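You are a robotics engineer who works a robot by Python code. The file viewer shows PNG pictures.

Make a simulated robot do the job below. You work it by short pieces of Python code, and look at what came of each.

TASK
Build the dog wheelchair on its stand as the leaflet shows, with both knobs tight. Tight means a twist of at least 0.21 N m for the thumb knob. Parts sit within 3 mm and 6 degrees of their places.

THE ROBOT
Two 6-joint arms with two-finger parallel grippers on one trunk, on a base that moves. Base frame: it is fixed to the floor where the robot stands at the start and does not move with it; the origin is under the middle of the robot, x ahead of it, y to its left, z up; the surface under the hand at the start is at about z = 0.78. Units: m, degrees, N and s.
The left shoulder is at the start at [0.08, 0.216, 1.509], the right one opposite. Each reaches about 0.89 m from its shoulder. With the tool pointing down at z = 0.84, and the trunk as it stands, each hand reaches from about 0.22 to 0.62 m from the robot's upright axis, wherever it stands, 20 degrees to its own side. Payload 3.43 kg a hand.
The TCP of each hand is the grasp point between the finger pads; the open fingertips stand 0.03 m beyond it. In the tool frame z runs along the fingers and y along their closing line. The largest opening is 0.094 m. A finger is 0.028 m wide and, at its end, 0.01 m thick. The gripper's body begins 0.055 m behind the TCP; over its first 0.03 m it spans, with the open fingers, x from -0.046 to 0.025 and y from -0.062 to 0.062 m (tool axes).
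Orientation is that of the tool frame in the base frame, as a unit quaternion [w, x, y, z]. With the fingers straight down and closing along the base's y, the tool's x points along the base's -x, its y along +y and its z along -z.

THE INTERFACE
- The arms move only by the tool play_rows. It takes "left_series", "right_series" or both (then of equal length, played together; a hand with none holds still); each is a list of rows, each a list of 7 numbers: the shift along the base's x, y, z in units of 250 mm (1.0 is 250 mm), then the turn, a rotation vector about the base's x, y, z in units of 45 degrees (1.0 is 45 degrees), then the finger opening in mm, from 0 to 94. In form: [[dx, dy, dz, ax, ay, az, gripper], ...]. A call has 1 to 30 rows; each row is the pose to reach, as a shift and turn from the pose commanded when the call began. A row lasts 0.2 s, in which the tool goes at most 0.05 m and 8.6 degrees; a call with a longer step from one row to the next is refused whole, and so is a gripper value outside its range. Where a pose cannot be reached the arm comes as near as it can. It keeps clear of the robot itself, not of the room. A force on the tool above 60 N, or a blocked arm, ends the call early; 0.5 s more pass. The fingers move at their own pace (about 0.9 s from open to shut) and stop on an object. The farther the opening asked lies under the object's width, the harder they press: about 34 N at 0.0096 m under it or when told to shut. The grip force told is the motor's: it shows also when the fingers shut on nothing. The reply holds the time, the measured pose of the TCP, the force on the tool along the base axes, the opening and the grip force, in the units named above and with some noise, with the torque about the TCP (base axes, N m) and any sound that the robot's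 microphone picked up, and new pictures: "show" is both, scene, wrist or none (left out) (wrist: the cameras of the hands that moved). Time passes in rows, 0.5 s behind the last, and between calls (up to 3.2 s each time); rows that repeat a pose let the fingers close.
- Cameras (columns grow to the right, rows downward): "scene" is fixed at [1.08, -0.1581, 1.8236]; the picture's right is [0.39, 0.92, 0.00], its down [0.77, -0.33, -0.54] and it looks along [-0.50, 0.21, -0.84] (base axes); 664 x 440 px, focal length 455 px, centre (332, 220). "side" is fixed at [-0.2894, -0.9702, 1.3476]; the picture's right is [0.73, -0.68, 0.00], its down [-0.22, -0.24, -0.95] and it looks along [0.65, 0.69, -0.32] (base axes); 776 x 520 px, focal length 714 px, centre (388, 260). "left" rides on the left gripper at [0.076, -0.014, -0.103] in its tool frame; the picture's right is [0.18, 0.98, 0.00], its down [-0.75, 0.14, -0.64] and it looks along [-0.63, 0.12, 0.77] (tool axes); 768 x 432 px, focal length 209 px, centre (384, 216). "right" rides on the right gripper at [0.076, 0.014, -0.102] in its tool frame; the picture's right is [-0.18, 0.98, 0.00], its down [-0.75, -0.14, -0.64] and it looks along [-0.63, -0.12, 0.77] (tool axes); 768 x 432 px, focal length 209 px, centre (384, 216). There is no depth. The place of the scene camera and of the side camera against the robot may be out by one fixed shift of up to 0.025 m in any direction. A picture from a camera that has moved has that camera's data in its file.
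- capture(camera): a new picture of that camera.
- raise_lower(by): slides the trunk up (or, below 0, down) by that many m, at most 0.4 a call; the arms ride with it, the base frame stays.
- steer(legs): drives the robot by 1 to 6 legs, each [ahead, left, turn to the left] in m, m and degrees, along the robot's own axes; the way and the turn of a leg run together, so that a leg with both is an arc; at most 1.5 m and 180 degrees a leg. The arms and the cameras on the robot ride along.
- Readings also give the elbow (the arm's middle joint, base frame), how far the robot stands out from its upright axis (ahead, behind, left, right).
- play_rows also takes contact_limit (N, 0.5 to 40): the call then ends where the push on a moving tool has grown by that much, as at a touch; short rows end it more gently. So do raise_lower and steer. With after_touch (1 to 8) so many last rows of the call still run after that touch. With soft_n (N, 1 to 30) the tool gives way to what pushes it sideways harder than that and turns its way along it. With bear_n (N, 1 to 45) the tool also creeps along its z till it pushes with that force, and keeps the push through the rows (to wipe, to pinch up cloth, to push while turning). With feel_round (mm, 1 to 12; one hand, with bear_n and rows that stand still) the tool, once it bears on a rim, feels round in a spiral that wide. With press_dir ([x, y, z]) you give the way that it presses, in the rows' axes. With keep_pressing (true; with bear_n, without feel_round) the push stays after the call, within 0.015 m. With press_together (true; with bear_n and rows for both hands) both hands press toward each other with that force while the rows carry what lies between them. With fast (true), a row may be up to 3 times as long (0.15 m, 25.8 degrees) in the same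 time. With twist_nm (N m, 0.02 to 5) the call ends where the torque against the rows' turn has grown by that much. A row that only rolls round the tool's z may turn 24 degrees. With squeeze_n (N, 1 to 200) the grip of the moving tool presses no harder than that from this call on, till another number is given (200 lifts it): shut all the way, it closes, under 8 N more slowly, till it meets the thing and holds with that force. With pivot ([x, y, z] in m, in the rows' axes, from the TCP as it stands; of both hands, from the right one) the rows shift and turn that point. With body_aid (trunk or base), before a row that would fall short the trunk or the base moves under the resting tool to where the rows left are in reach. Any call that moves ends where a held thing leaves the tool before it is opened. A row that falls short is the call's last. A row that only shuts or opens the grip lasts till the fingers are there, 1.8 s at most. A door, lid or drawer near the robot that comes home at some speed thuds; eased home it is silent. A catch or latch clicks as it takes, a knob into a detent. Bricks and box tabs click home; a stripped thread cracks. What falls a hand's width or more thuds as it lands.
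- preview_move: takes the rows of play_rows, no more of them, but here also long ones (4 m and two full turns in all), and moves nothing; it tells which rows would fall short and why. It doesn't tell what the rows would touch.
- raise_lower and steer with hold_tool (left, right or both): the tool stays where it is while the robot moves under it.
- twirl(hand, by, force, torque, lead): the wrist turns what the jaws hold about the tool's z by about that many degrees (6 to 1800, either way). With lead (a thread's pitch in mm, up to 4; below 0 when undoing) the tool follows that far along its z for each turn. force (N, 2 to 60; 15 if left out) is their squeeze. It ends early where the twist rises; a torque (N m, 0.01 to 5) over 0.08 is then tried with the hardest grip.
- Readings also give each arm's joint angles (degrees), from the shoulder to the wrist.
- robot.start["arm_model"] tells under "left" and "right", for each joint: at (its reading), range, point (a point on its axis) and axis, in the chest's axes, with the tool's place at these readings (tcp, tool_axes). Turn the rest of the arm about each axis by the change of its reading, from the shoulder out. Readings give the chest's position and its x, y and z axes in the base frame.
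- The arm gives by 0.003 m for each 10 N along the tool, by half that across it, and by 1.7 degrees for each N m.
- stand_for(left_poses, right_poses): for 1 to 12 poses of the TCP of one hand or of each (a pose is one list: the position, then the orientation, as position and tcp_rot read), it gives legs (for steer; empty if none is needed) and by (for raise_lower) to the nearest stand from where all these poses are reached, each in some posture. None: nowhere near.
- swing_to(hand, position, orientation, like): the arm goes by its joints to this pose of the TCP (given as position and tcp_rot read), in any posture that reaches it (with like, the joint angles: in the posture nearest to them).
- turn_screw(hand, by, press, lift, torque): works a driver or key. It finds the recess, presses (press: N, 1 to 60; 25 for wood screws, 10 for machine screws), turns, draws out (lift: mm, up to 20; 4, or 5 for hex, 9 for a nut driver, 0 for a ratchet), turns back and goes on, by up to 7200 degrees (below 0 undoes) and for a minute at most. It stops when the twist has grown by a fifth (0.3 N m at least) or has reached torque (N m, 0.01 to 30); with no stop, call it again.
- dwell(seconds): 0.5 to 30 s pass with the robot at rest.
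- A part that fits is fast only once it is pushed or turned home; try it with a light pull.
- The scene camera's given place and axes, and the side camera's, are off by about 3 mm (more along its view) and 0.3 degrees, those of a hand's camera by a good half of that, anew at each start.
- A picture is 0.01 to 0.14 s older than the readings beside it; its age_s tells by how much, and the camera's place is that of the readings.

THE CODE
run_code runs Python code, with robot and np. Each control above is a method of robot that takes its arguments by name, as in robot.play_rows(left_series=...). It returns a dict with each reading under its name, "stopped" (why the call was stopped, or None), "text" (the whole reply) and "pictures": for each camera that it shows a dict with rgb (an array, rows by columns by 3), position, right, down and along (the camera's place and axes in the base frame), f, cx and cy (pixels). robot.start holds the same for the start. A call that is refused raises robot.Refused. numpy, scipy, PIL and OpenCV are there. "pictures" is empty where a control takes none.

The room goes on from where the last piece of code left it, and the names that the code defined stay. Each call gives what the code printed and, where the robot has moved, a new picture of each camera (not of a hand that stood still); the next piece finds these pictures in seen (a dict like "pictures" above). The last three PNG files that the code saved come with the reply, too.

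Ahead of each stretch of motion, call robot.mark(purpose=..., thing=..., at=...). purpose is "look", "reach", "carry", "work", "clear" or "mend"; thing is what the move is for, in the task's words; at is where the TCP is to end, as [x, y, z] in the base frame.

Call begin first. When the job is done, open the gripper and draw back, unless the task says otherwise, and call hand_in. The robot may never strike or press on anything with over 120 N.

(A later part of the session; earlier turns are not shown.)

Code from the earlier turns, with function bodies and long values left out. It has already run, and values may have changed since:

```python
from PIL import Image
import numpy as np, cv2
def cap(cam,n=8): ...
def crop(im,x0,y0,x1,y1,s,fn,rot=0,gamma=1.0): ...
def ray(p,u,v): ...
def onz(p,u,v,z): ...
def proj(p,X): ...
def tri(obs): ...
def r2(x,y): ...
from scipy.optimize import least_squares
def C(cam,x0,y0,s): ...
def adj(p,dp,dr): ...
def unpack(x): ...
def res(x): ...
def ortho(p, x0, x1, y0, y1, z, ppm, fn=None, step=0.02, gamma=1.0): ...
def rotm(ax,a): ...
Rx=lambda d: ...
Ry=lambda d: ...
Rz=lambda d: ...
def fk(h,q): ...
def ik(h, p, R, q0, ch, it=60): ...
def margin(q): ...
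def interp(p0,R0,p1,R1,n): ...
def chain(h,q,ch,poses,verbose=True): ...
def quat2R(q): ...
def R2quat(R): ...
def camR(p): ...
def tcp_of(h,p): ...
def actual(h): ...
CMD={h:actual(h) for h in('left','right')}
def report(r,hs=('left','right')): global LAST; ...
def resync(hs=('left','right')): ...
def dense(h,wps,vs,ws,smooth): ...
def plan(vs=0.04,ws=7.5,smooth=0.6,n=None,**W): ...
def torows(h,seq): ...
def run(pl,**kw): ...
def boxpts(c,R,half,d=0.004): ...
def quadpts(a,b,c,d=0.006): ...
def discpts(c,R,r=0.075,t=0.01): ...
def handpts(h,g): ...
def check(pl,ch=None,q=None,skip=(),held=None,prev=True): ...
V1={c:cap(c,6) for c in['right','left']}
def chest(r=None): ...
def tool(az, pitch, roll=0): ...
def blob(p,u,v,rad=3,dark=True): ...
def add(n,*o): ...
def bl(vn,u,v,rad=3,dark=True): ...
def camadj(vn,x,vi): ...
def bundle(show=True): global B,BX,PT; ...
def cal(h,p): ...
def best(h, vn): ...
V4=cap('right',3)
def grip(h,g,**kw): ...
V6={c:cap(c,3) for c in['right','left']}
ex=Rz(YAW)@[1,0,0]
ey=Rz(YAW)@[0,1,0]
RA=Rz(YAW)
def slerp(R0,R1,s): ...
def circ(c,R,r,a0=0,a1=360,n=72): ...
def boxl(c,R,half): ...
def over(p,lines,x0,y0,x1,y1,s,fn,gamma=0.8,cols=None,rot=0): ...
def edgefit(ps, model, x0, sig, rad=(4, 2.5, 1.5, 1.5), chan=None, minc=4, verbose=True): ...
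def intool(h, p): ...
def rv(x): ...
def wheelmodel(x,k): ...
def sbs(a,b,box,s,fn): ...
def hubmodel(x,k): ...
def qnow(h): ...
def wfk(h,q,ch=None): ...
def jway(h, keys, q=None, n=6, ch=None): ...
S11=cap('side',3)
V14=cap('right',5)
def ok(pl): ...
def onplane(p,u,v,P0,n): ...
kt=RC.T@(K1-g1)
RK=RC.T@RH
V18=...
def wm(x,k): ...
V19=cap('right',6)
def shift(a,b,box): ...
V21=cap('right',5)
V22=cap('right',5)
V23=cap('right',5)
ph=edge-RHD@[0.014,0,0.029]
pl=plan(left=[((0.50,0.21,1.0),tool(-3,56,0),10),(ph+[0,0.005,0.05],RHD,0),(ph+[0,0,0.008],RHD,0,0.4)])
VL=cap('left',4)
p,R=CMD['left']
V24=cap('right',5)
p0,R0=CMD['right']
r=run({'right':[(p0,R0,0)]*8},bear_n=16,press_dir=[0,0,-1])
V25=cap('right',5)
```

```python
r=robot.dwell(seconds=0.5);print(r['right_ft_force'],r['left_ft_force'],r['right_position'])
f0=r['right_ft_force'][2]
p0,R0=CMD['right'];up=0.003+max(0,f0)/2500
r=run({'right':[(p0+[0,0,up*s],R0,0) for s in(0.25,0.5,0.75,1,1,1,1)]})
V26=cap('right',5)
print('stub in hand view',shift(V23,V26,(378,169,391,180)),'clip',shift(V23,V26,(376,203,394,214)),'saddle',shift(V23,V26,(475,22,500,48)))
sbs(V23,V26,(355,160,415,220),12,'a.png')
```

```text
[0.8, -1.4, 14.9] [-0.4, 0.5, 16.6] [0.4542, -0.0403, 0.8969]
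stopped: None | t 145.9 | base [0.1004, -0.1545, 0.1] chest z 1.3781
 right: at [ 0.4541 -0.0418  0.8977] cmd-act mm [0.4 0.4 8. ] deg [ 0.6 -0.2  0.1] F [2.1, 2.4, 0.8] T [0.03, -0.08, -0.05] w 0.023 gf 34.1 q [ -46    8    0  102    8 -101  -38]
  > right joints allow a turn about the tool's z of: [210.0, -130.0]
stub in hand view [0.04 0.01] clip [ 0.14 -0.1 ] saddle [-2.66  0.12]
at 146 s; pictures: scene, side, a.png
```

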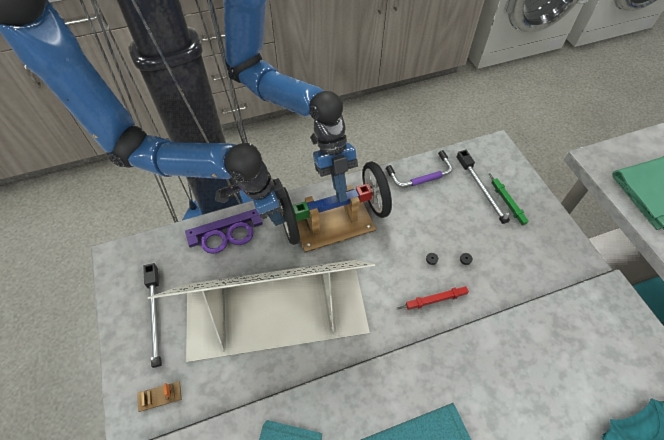

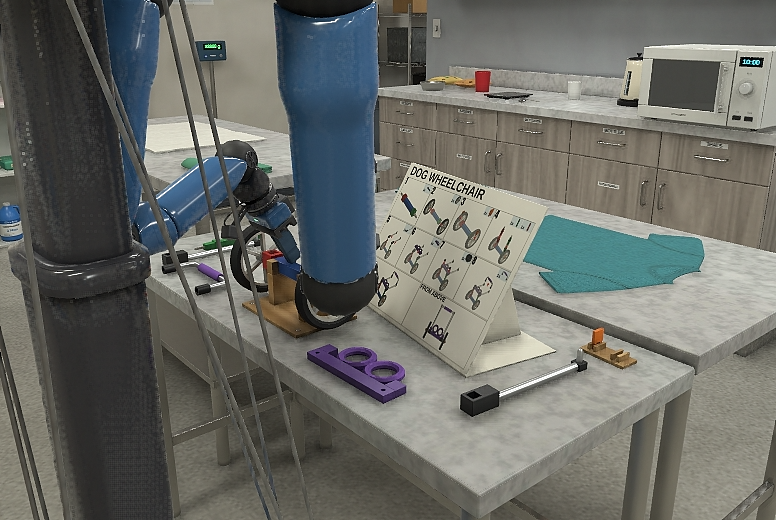

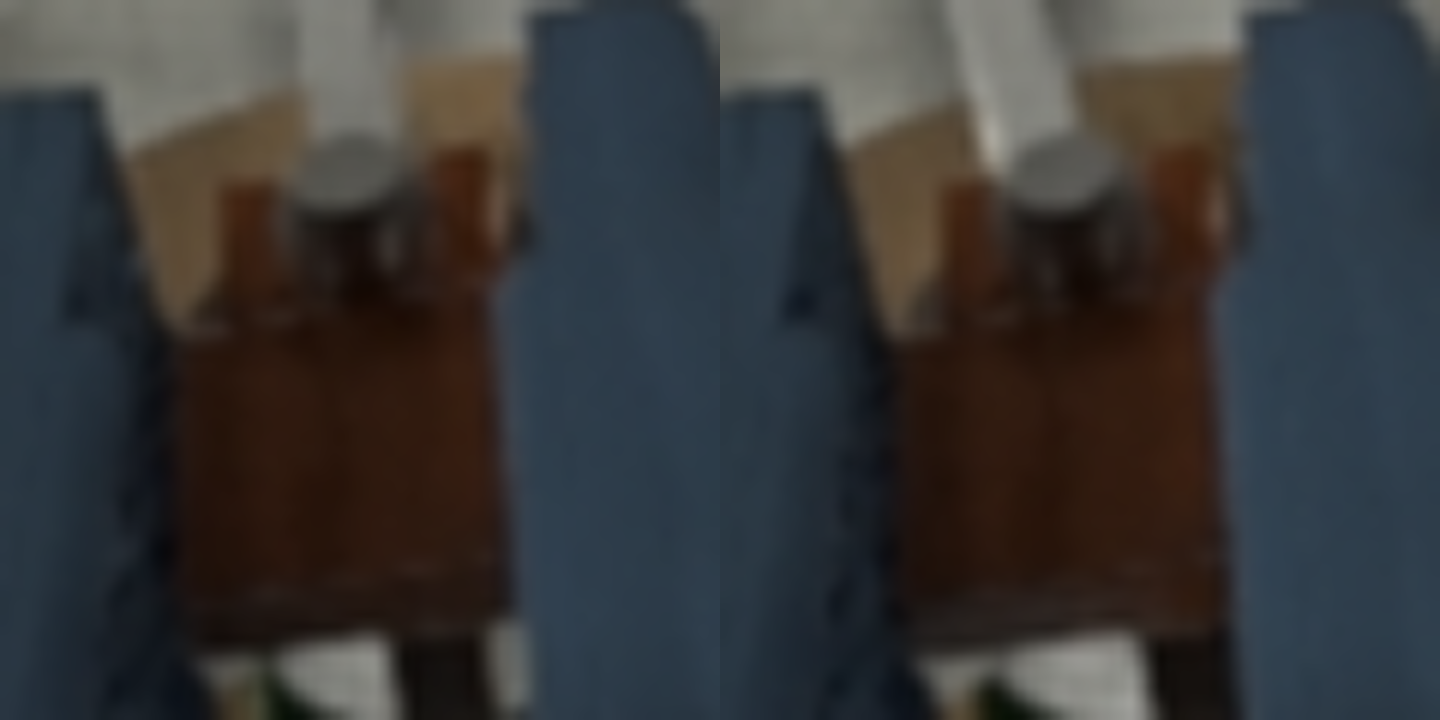

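```python
resync(('right',));p0,R0=CMD['right']
r=run({'right':[(p0+[0,0,0.0028*s],R0,0) for s in(0.5,1,1,1,1)]})
V27=cap('right',5)
print('stub in hand view',shift(V23,V27,(378,169,391,180)),'clip',shift(V23,V27,(376,203,394,214)),'saddle',shift(V23,V27,(475,22,500,48)))
sbs(V23,V27,(355,160,415,220),12,'a.png')
```

```text
stopped: None | t 147.0 | base [0.1004, -0.1545, 0.1] chest z 1.3781
 right: at [ 0.4531 -0.0415  0.9003] cmd-act mm [ 1.  -0.3  0.2] deg [-0.1 -0.  -0. ] F [1.4, 2.7, -1.0] T [0.1, -0.07, 0.01] w 0.023 gf 34.3 q [ -46    8    0  103    8 -101  -38]
  > right joints allow a turn about the tool's z of: [210.0, -130.0]
stub in hand view [-0.   -0.18] clip [ 0.16 -0.13] saddle [-4.64 -0.05]
at 147 s; pictures: scene, side, a.png
```

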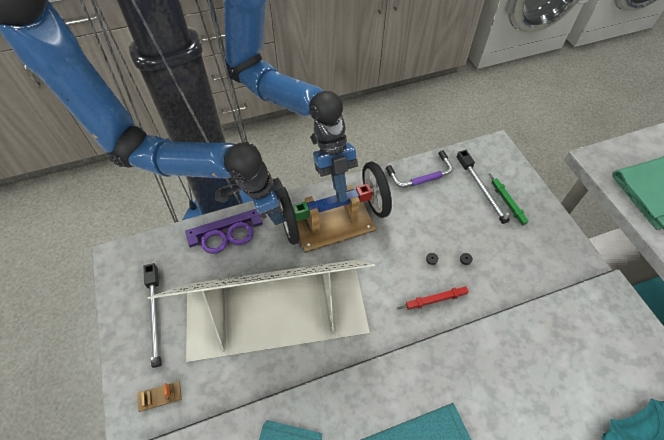

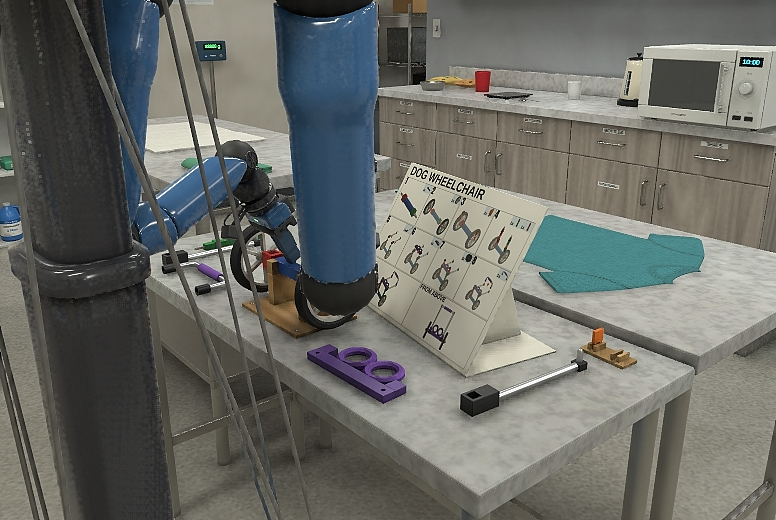

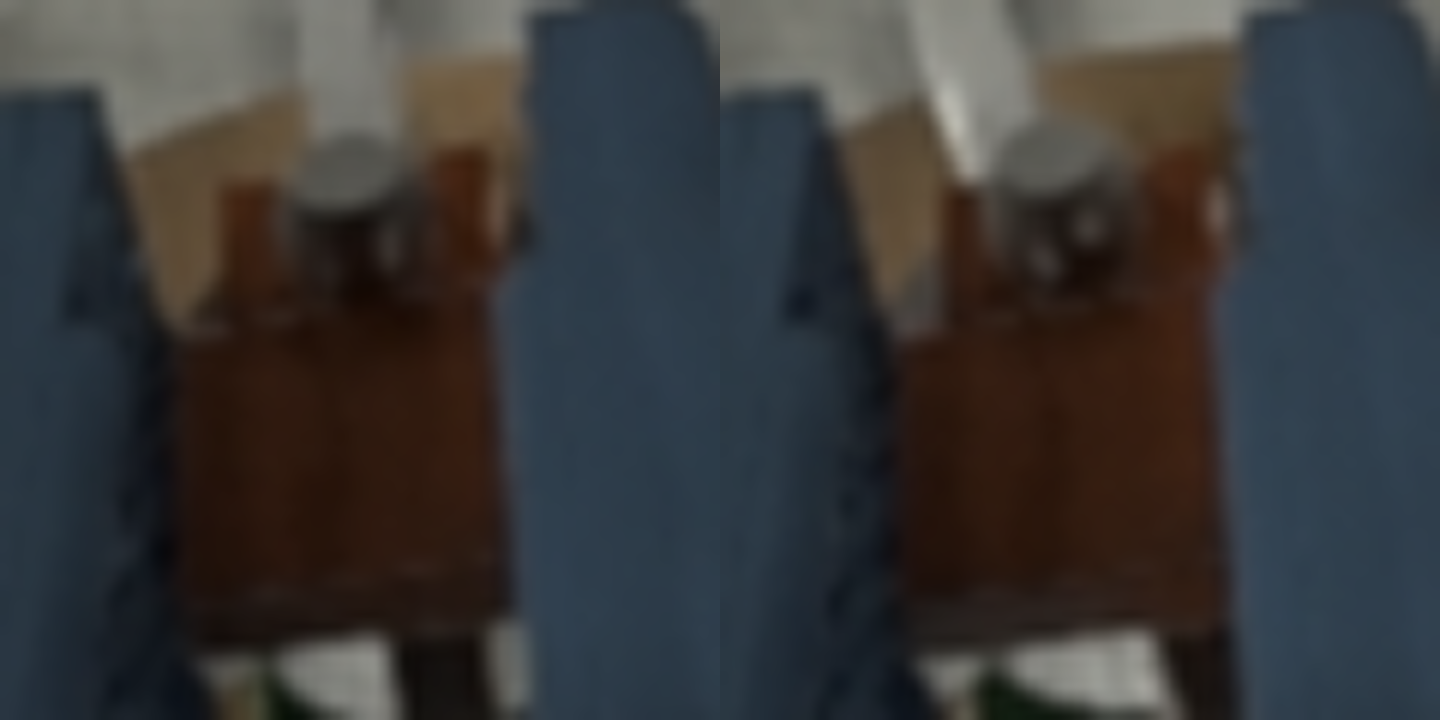

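```python
p,R=CMD['left']
r=run({'left':[(p,R,0)]*4},bear_n=26,press_dir=[0,0,-1],keep_pressing=True)
p0,R0=CMD['right'];p1=p0+0.001*ey+0.0005*ex-[0,0,0.002]
r=run({'right':[(p1,R0,0)]*12},bear_n=28,press_dir=[0,0,-1])
print('left F',r['left_ft_force'])
V28=cap('right',5)
sbs(V23,V28,(355,160,415,220),12,'a.png')
```

```text
stopped: None | t 148.0 | base [0.1004, -0.1545, 0.1] chest z 1.3782
 left: at [0.4614 0.1283 0.9091] cmd-act mm [ 0.7 -0.3  0. ] deg [-0.   0.3  0. ] F [-1.9, -1.1, 26.2] T [0.0, -0.02, -0.05] w 0.0 gf 26.4 q [ 21 -24   0 131  12 -80 -24]
  > left joints allow a turn about the tool's z of: [140.0, -190.0]
stopped: None | t 150.6 | base [0.1004, -0.1546, 0.1] chest z 1.3772
 right: at [ 0.4532 -0.0423  0.897 ] cmd-act mm [1.5 1.4 1.5] deg [-1.   0.5 -0.1] F [-0.8, -5.5, 28.6] T [0.33, -0.02, -0.03] w 0.0231 gf 34.2 q [-46   7   0 102   8 -99 -39]
  > right joints allow a turn about the tool's z of: [210.0, -130.0]
left F [0.4, 2.1, 23.8]
at 151 s; pictures: scene, right, side, a.png
```

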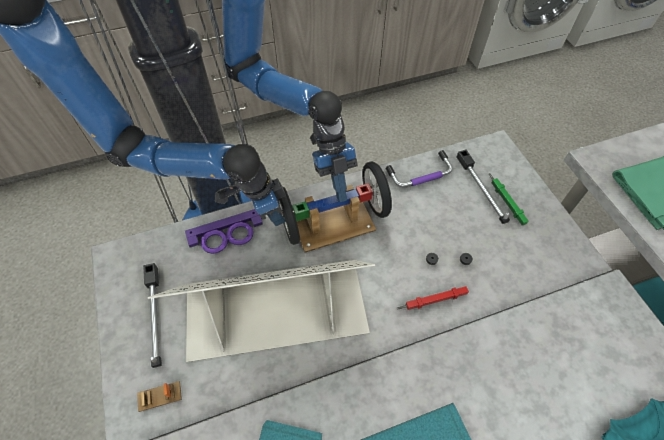

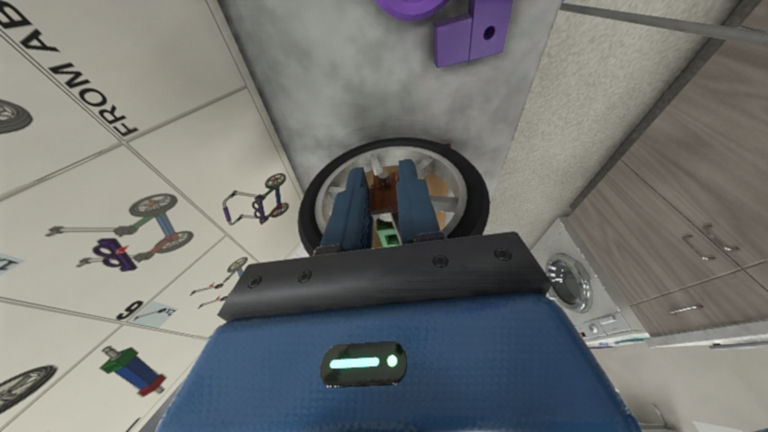

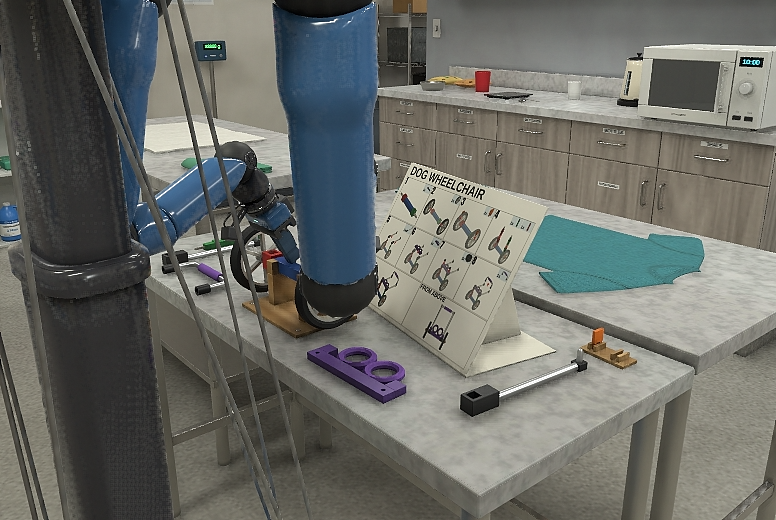

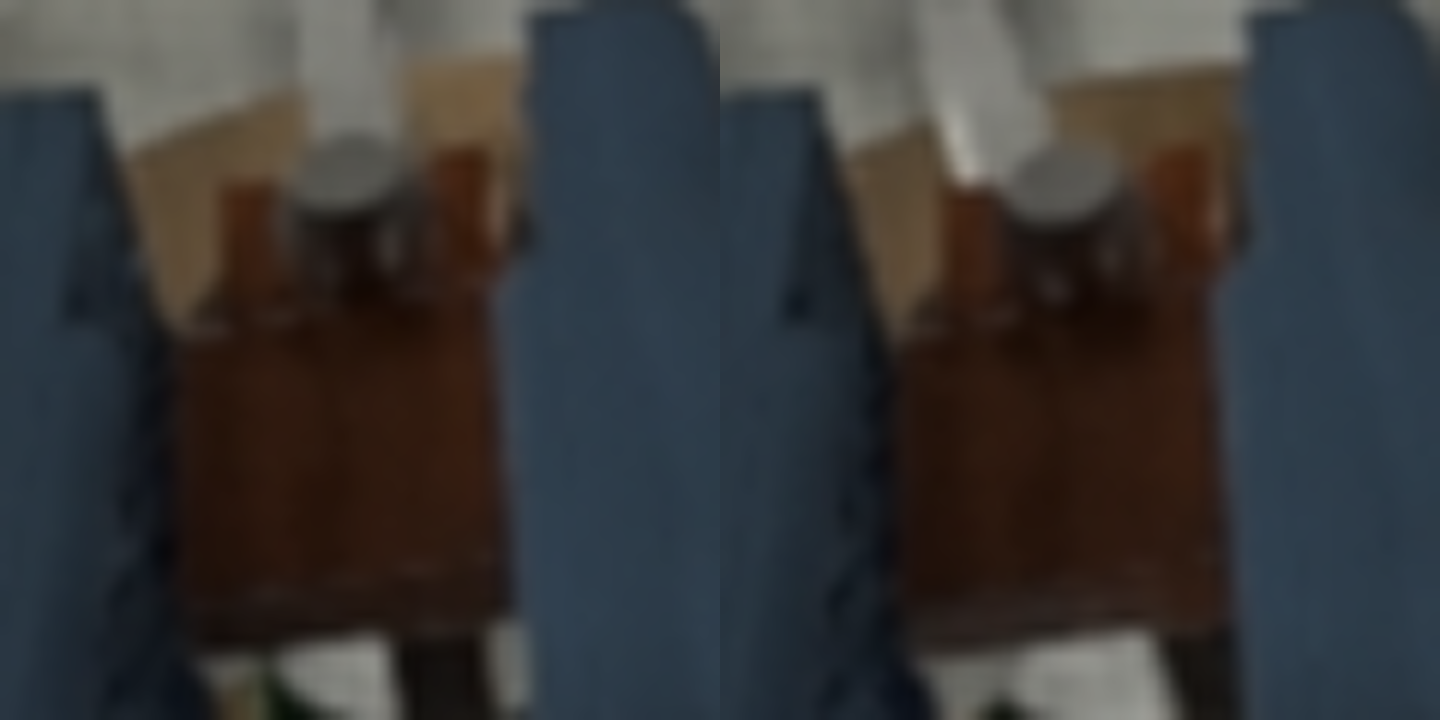

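```python
p0,R0=CMD['right']
r=run({'right':[(p0+[0,0,0.0205*s],R0,0) for s in(0.25,0.5,0.7,0.85,0.95,1,1,1,1)]})
resync(('right',))
V29=cap('right',5);L29=cap('left',5)
sbs(V23,V29,(355,160,415,220),12,'a.png')
crop(L29,60,60,220,180,9,'b.png',gamma=0.6)
```

```text
stopped: None | t 153.1 | base [0.1004, -0.1546, 0.1] chest z 1.3789
 right: at [ 0.454  -0.0407  0.9032] cmd-act mm [-0.8 -1.6 14.3] deg [ 1.2 -0.5  0.1] F [-0.7, -2.5, -0.3] T [-0.11, 0.04, 0.01] w 0.0226 gf 34.0 q [ -46    8    0  103    8 -102  -38]
  > right joints allow a turn about the tool's z of: [210.0, -130.0]
at 153 s; pictures: scene, right, side, a.png, b.png
```

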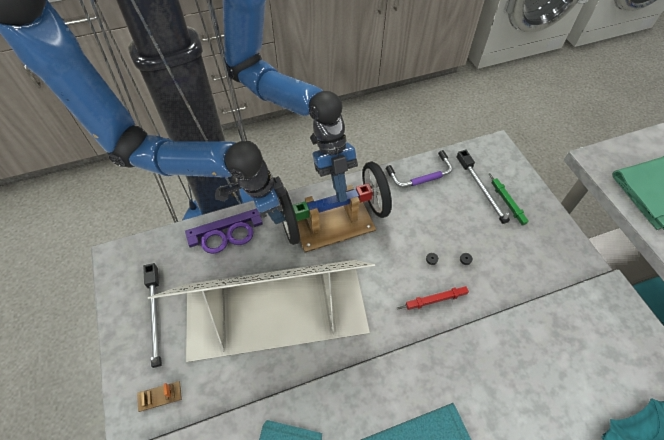

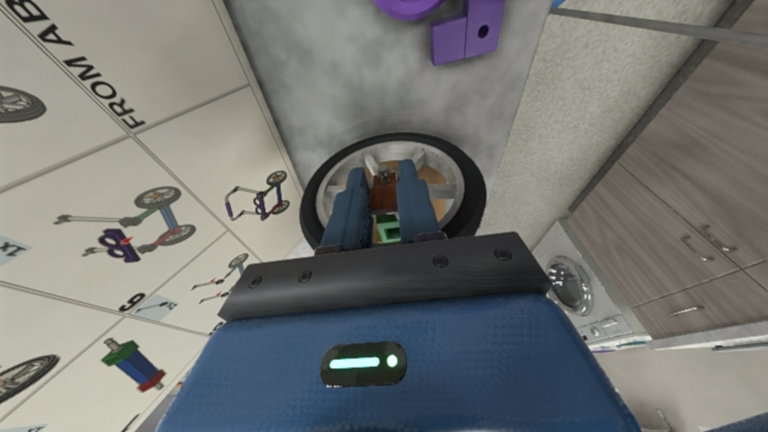

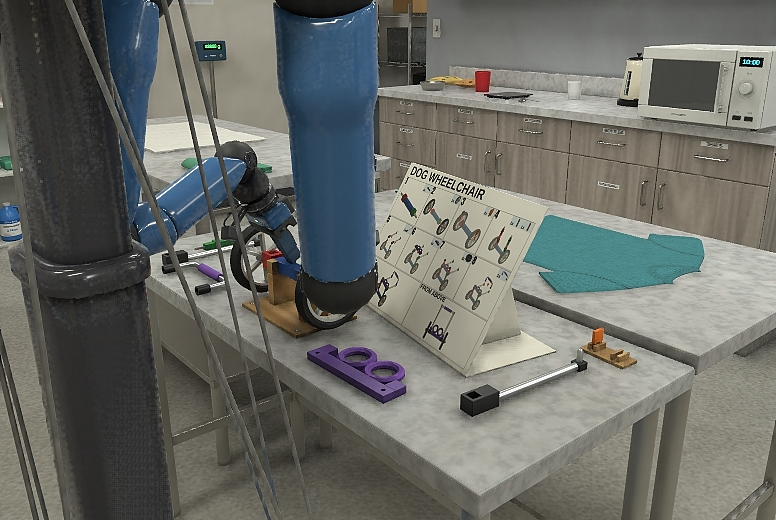

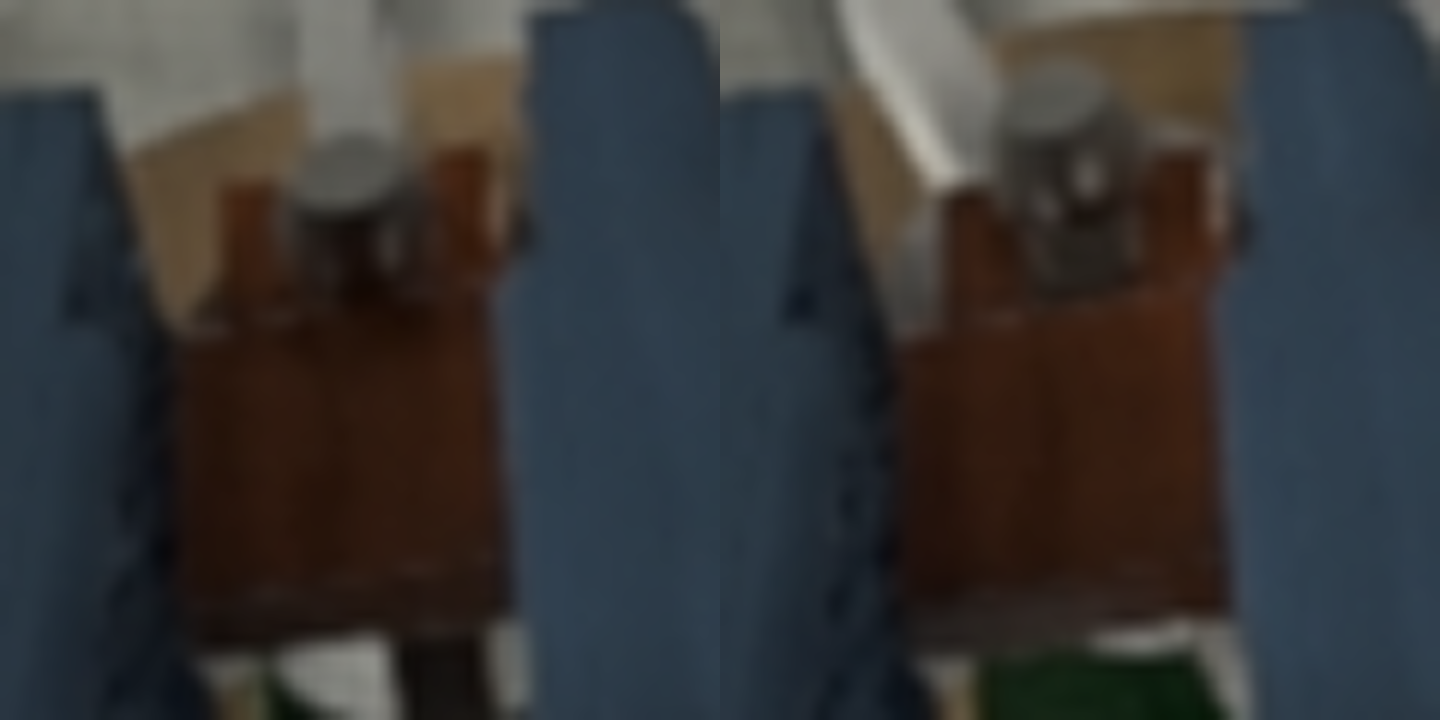

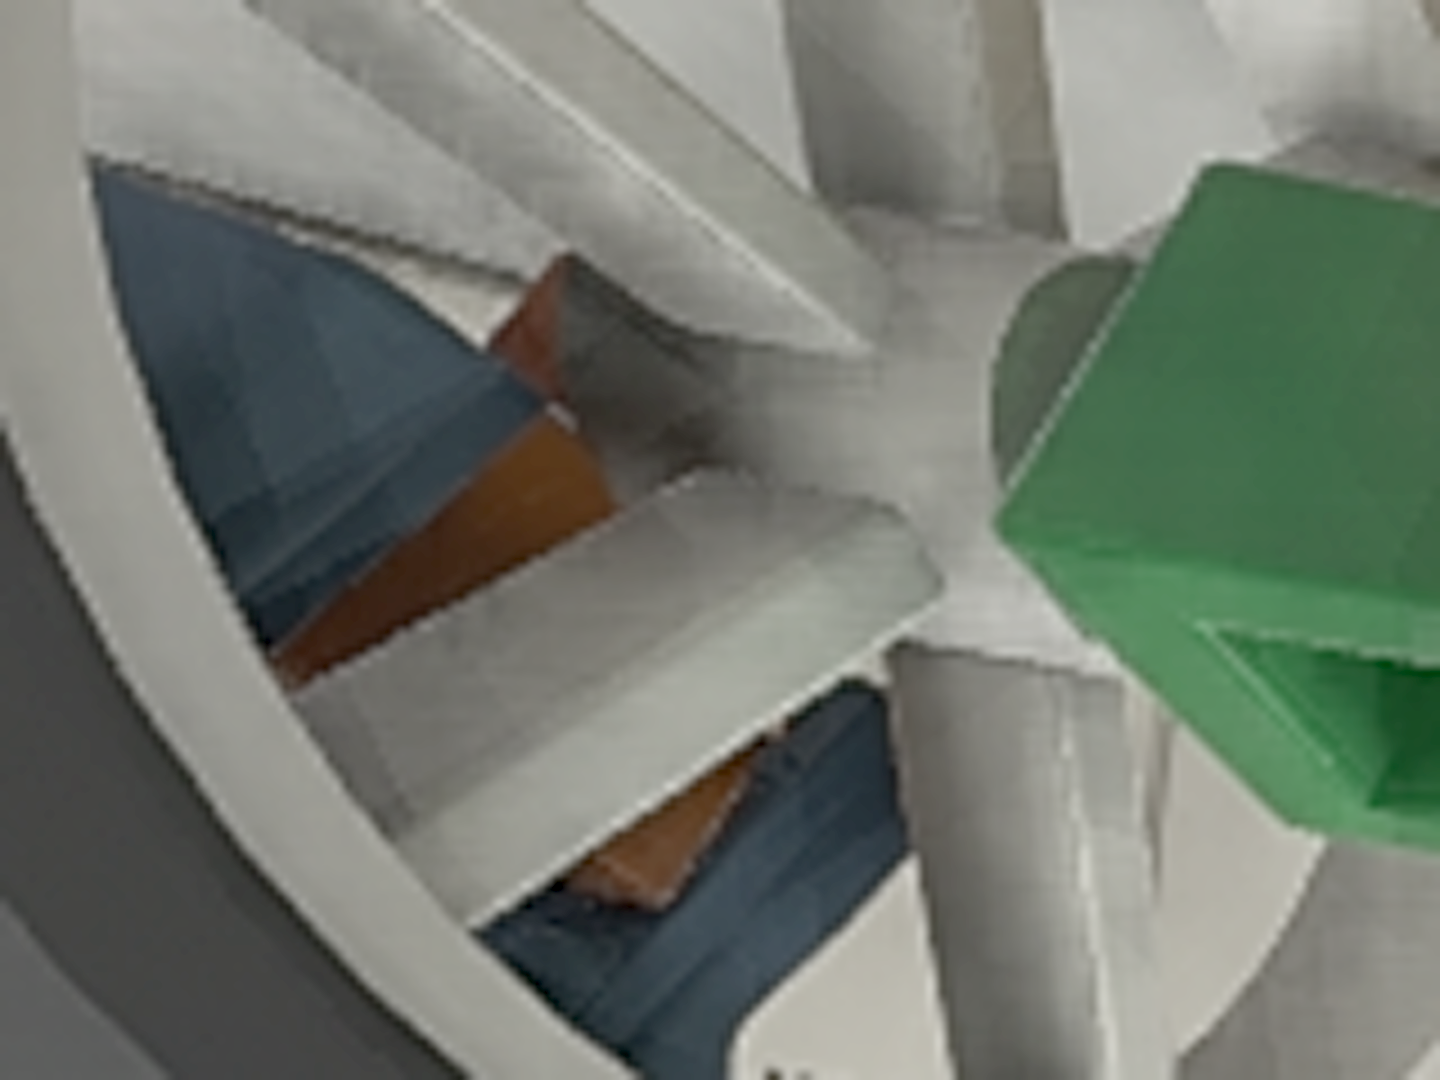

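```python
def clipmodel(x,k):
    R=RK@rv(x[3:6]);c=kt+x[:3];H=x[6];W=0.0118;T=0.0025
    def seg(a,b,n=14): return (np.linspace(a,b,n)@R.T+c,0)
    return [seg([-W*.8,T,0],[W*.8,T,0]),seg([-W*.8,-T,0],[W*.8,-T,0]),seg([W,-T,-0.002],[W,-T,-H+.002]),seg([-W,-T,-0.002],[-W,-T,-H+.002]),seg([W*.95,-T,-H],[W*.45,-T,-H],6),seg([-W*.95,-T,-H],[-W*.45,-T,-H],6)]
ct=intool('right',V22)
xc=edgefit([ct],clipmodel,[0,-0.0045,0,0,0.18,0,0.0215],[.002,.003,.002,.03,.1,.03,.001],chan=lambda f:f[...,0]-f[...,2]*1.2,minc=1.5);print(xc*1000,np.degrees(xc[3:6]))
over(ct,[l for l,_ in clipmodel(xc,0)]+boxl([0,-0.0229,0.02],np.eye(3),[0.014,0.005,0.009]),350,160,415,222,16,'a.png',gamma=0.55)
Image.fromarray(np.hstack([cv2.resize((255*np.clip(v['f32'][158:192,370:402]/150,0,1)**0.8).astype(np.uint8),None,fx=18,fy=18,interpolation=cv2.INTER_LANCZOS4) for v in(V18,V29,V21)])).save('b.png')
Image.fromarray(np.hstack([cv2.resize(V4['rgb'][280:350,20:100],None,fx=10,fy=10,interpolation=cv2.INTER_LANCZOS4),cv2.resize(S11['rgb'][278:303,320:350],None,fx=28,fy=28,interpolation=cv2.INTER_LANCZOS4)])).save('c.png')
```

```text
edges 68 median err px 0.10 inliers 0.93
[ -0.6265  -5.8209   0.1989  26.6361 267.846   -3.6126  21.4858] [ 1.5261 15.3464 -0.207 ]
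at 153 s; pictures: a.png, b.png, c.png
```

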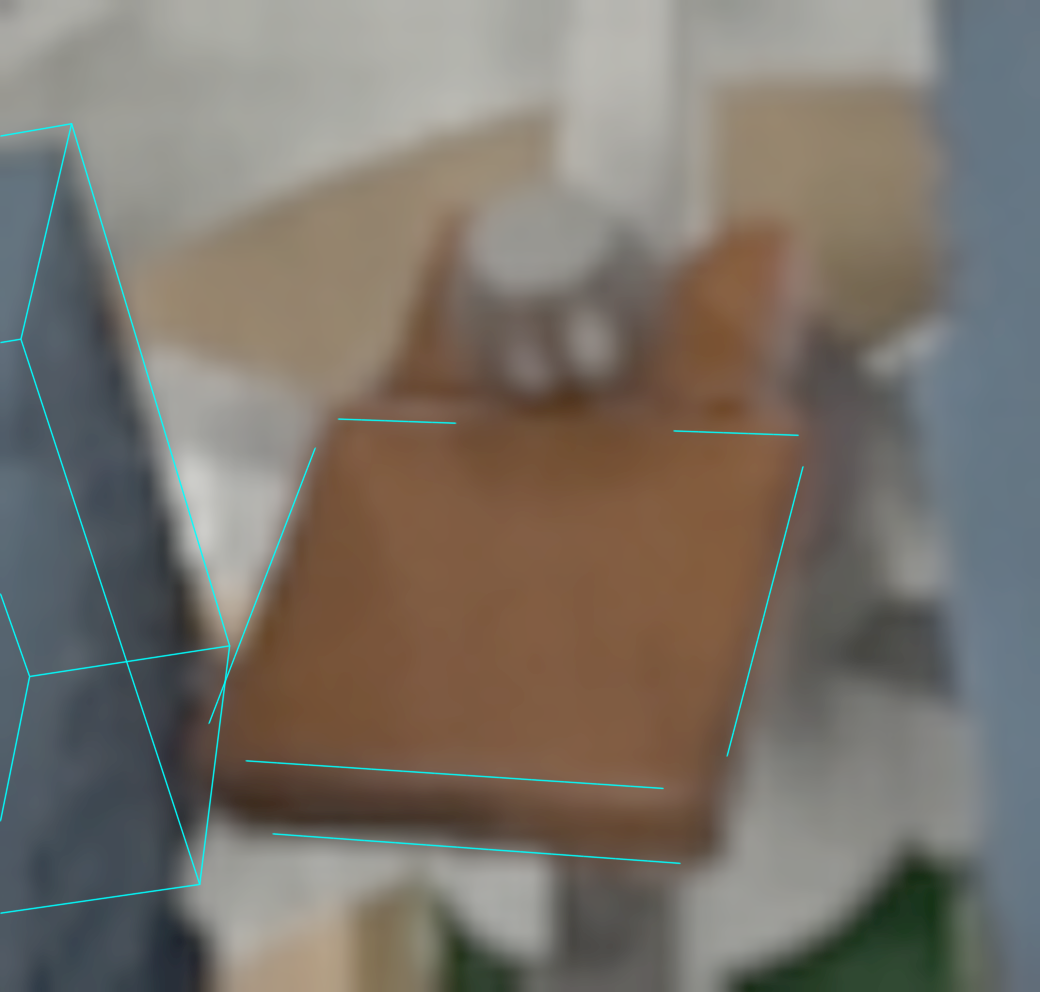

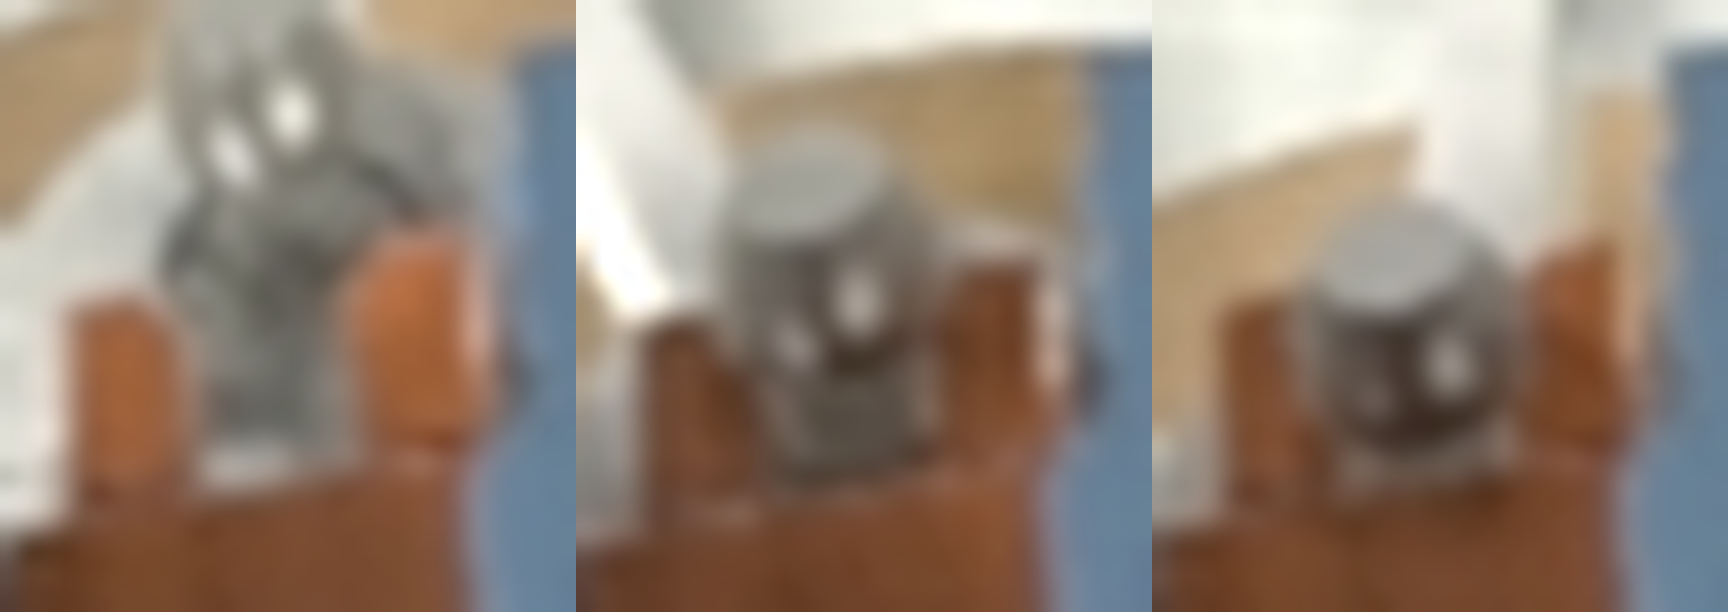

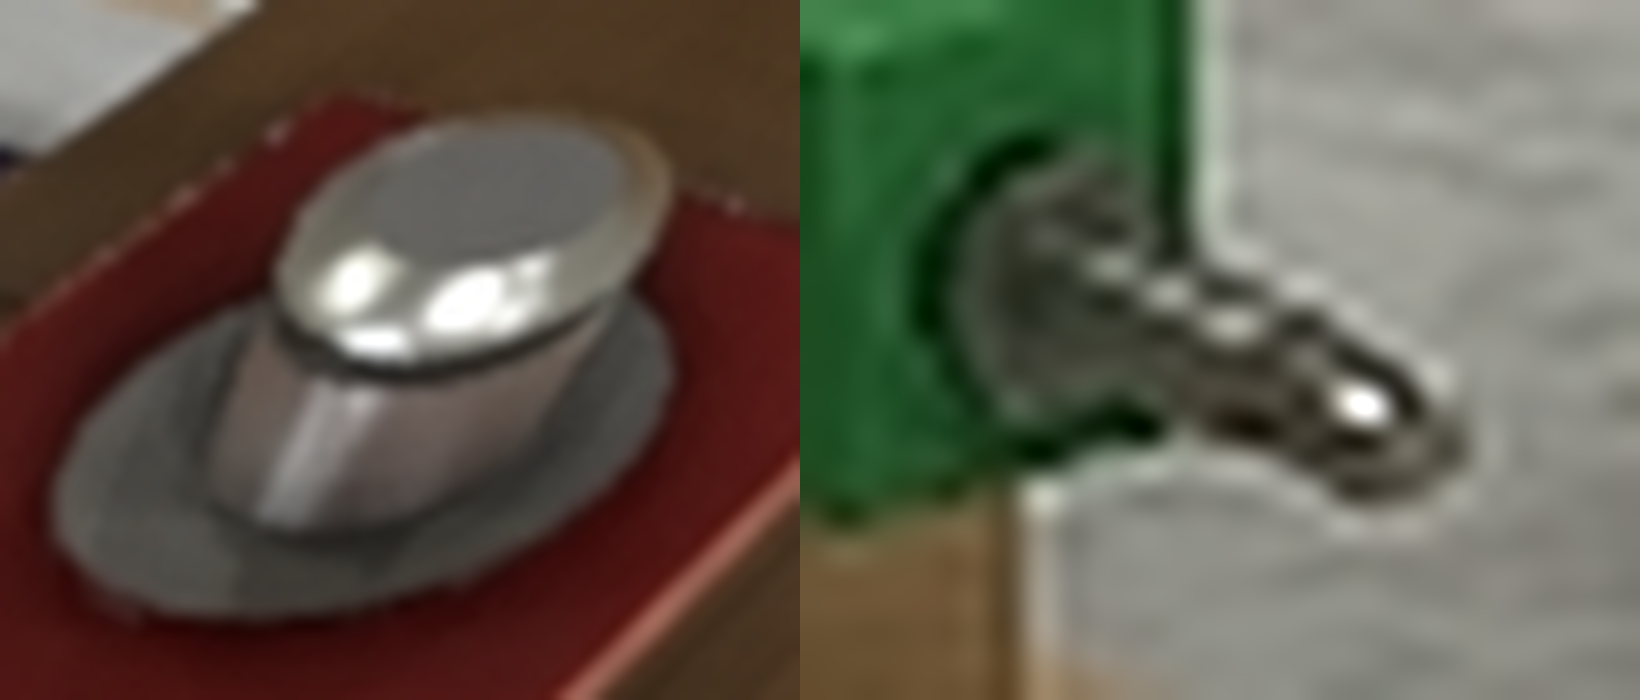

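```python
LP0=np.array([0.4995,-0.2977,0.780]);ln=np.cross(np.array([0.603,0.1123,0.78])-LP0,np.array([0.6434,-0.3334,1.0429])-LP0);ln/=np.linalg.norm(ln)
ref=V19;cr=cal('right',ref);g0=cv2.cvtColor(ref['rgb'],cv2.COLOR_RGB2GRAY)
m=np.zeros_like(g0);cv2.fillPoly(m,[np.array([[5,5],[205,5],[285,190],[280,225],[215,300],[150,410],[5,410]])],255)
f1=cv2.goodFeaturesToTrack(g0,80,0.02,6,mask=m)[:,0];X1=[onplane(cr,u+.5,v+.5,LP0,ln) for u,v in f1]
m=np.zeros_like(g0);m[5:80,365:515]=255
f2=cv2.goodFeaturesToTrack(g0,14,0.03,6,mask=m)[:,0];X2=[onz(cr,u+.5,v+.5,0.7926) for u,v in f2]
F=np.r_[f1,f2].astype(np.float32);X=np.array(X1+X2)
tr0,Rr0=tcp_of('right',ref);pk=tr0+Rr0@(kt+RK@[0,0,-0.0215])
def norm(g): g=g.astype(np.float32);b=cv2.GaussianBlur(g,(0,0),8);return np.clip(128*g/(b+5),0,255).astype(np.uint8)
def rel(v,name):
    g=cv2.cvtColor(v['rgb'],cv2.COLOR_RGB2GRAY);init=(proj(cal('right',v),X)-.5).astype(np.float32)
    f,st,_=cv2.calcOpticalFlowPyrLK(norm(g0),norm(g),F,init.copy(),winSize=(13,13),maxLevel=1,flags=cv2.OPTFLOW_USE_INITIAL_FLOW);st=st[:,0]>0
    def cam(x):
        q=adj(cr,np.zeros(3),x[3:]);q['position']=pk+x[:3]+rv(x[3:])@(cr['position']-pk);return q
    s=least_squares(lambda x:(proj(cam(x),X[st])-.5-f[st]).ravel(),np.zeros(6),loss='cauchy',f_scale=0.2,x_scale=0.001)
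    print(name,'tab bottom moved (axle axes, mm)',np.round(RA.T@s.x[:3]*1000,2),'deg',np.round(np.degrees(s.x[3:]),2),'res',round(np.median(np.abs(s.fun)),2))
for n in(20,21,22,23,24,25,26,27,28,29): rel(globals()[f'V{n}'],n)
```

```text
20 tab bottom moved (axle axes, mm) [ 0.06 -0.25 -1.47] deg [ 0.06 -0.02 -0.02] res 0.03
21 tab bottom moved (axle axes, mm) [-0.42 -0.33  2.3 ] deg [-0.25  0.14  0.03] res 0.05
22 tab bottom moved (axle axes, mm) [-0.06 -0.01 -1.27] deg [-0.17  0.09  0.03] res 0.03
23 tab bottom moved (axle axes, mm) [ 0.26  0.21 -1.02] deg [-0.1   0.09  0.03] res 0.03
24 tab bottom moved (axle axes, mm) [-0.26 -0.06 -0.91] deg [ 0.26  0.06 -0.2 ] res 0.04
25 tab bottom moved (axle axes, mm) [-0.28  0.09 -1.5 ] deg [ 0.59 -0.   -0.16] res 0.05
26 tab bottom moved (axle axes, mm) [-0.93 -0.17 -0.49] deg [ 0.    0.25 -0.17] res 0.04
27 tab bottom moved (axle axes, mm) [-1.64 -0.25  1.3 ] deg [ 0.03  0.32 -0.11] res 0.03
28 tab bottom moved (axle axes, mm) [-1.    0.18 -2.09] deg [ 0.98 -0.25 -0.13] res 0.06
29 tab bottom moved (axle axes, mm) [-1.2   0.72  5.36] deg [-0.1   0.31 -0.09] res 0.05
at 153 s; pictures: none, as the robot has not moved
```

```python
lu=np.array([0.4995,-0.2977,0.78])-np.array([0.603,0.1123,0.78]);lu/=np.linalg.norm(lu);lv=np.cross(ln,lu);lv*=np.sign(lv[2]);LO=np.array([0.603,0.1123,0.78])
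def leaf(p,u0,u1,v0,v1,ppm,gamma=0.8):
    uu=u0+(np.arange(int((u1-u0)*ppm))+.5)/ppm;vv=v1-(np.arange(int((v1-v0)*ppm))+.5)/ppm
    Xg=LO+uu[None,:,None]*lu+vv[:,None,None]*lv;uv=proj(p,Xg).astype(np.float32)-.5
    im=cv2.remap(p['f32'].astype(np.float32),uv[...,0],uv[...,1],cv2.INTER_LANCZOS4);im=im/np.percentile(im,90)*0.9
    return (255*np.clip(im,0,1)**gamma).astype(np.uint8)
Image.fromarray(np.hstack([leaf(cal('right',v),0.07,0.15,0.005,0.09,9000) for v in(V14,V19)])).save('a.png')
Image.fromarray(np.vstack([np.hstack([leaf(cal('right',v),0.11,0.31,0.095,0.17,8000)]) for v in(V19,V14)])).save('b.png')
Image.fromarray(np.hstack([leaf(cal('right',v),0.21,0.32,0.18,0.275,7000) for v in(V1['right'],V6['right'])])).save('c.png')
```

```text
at 153 s; pictures: a.png, b.png, c.png
```

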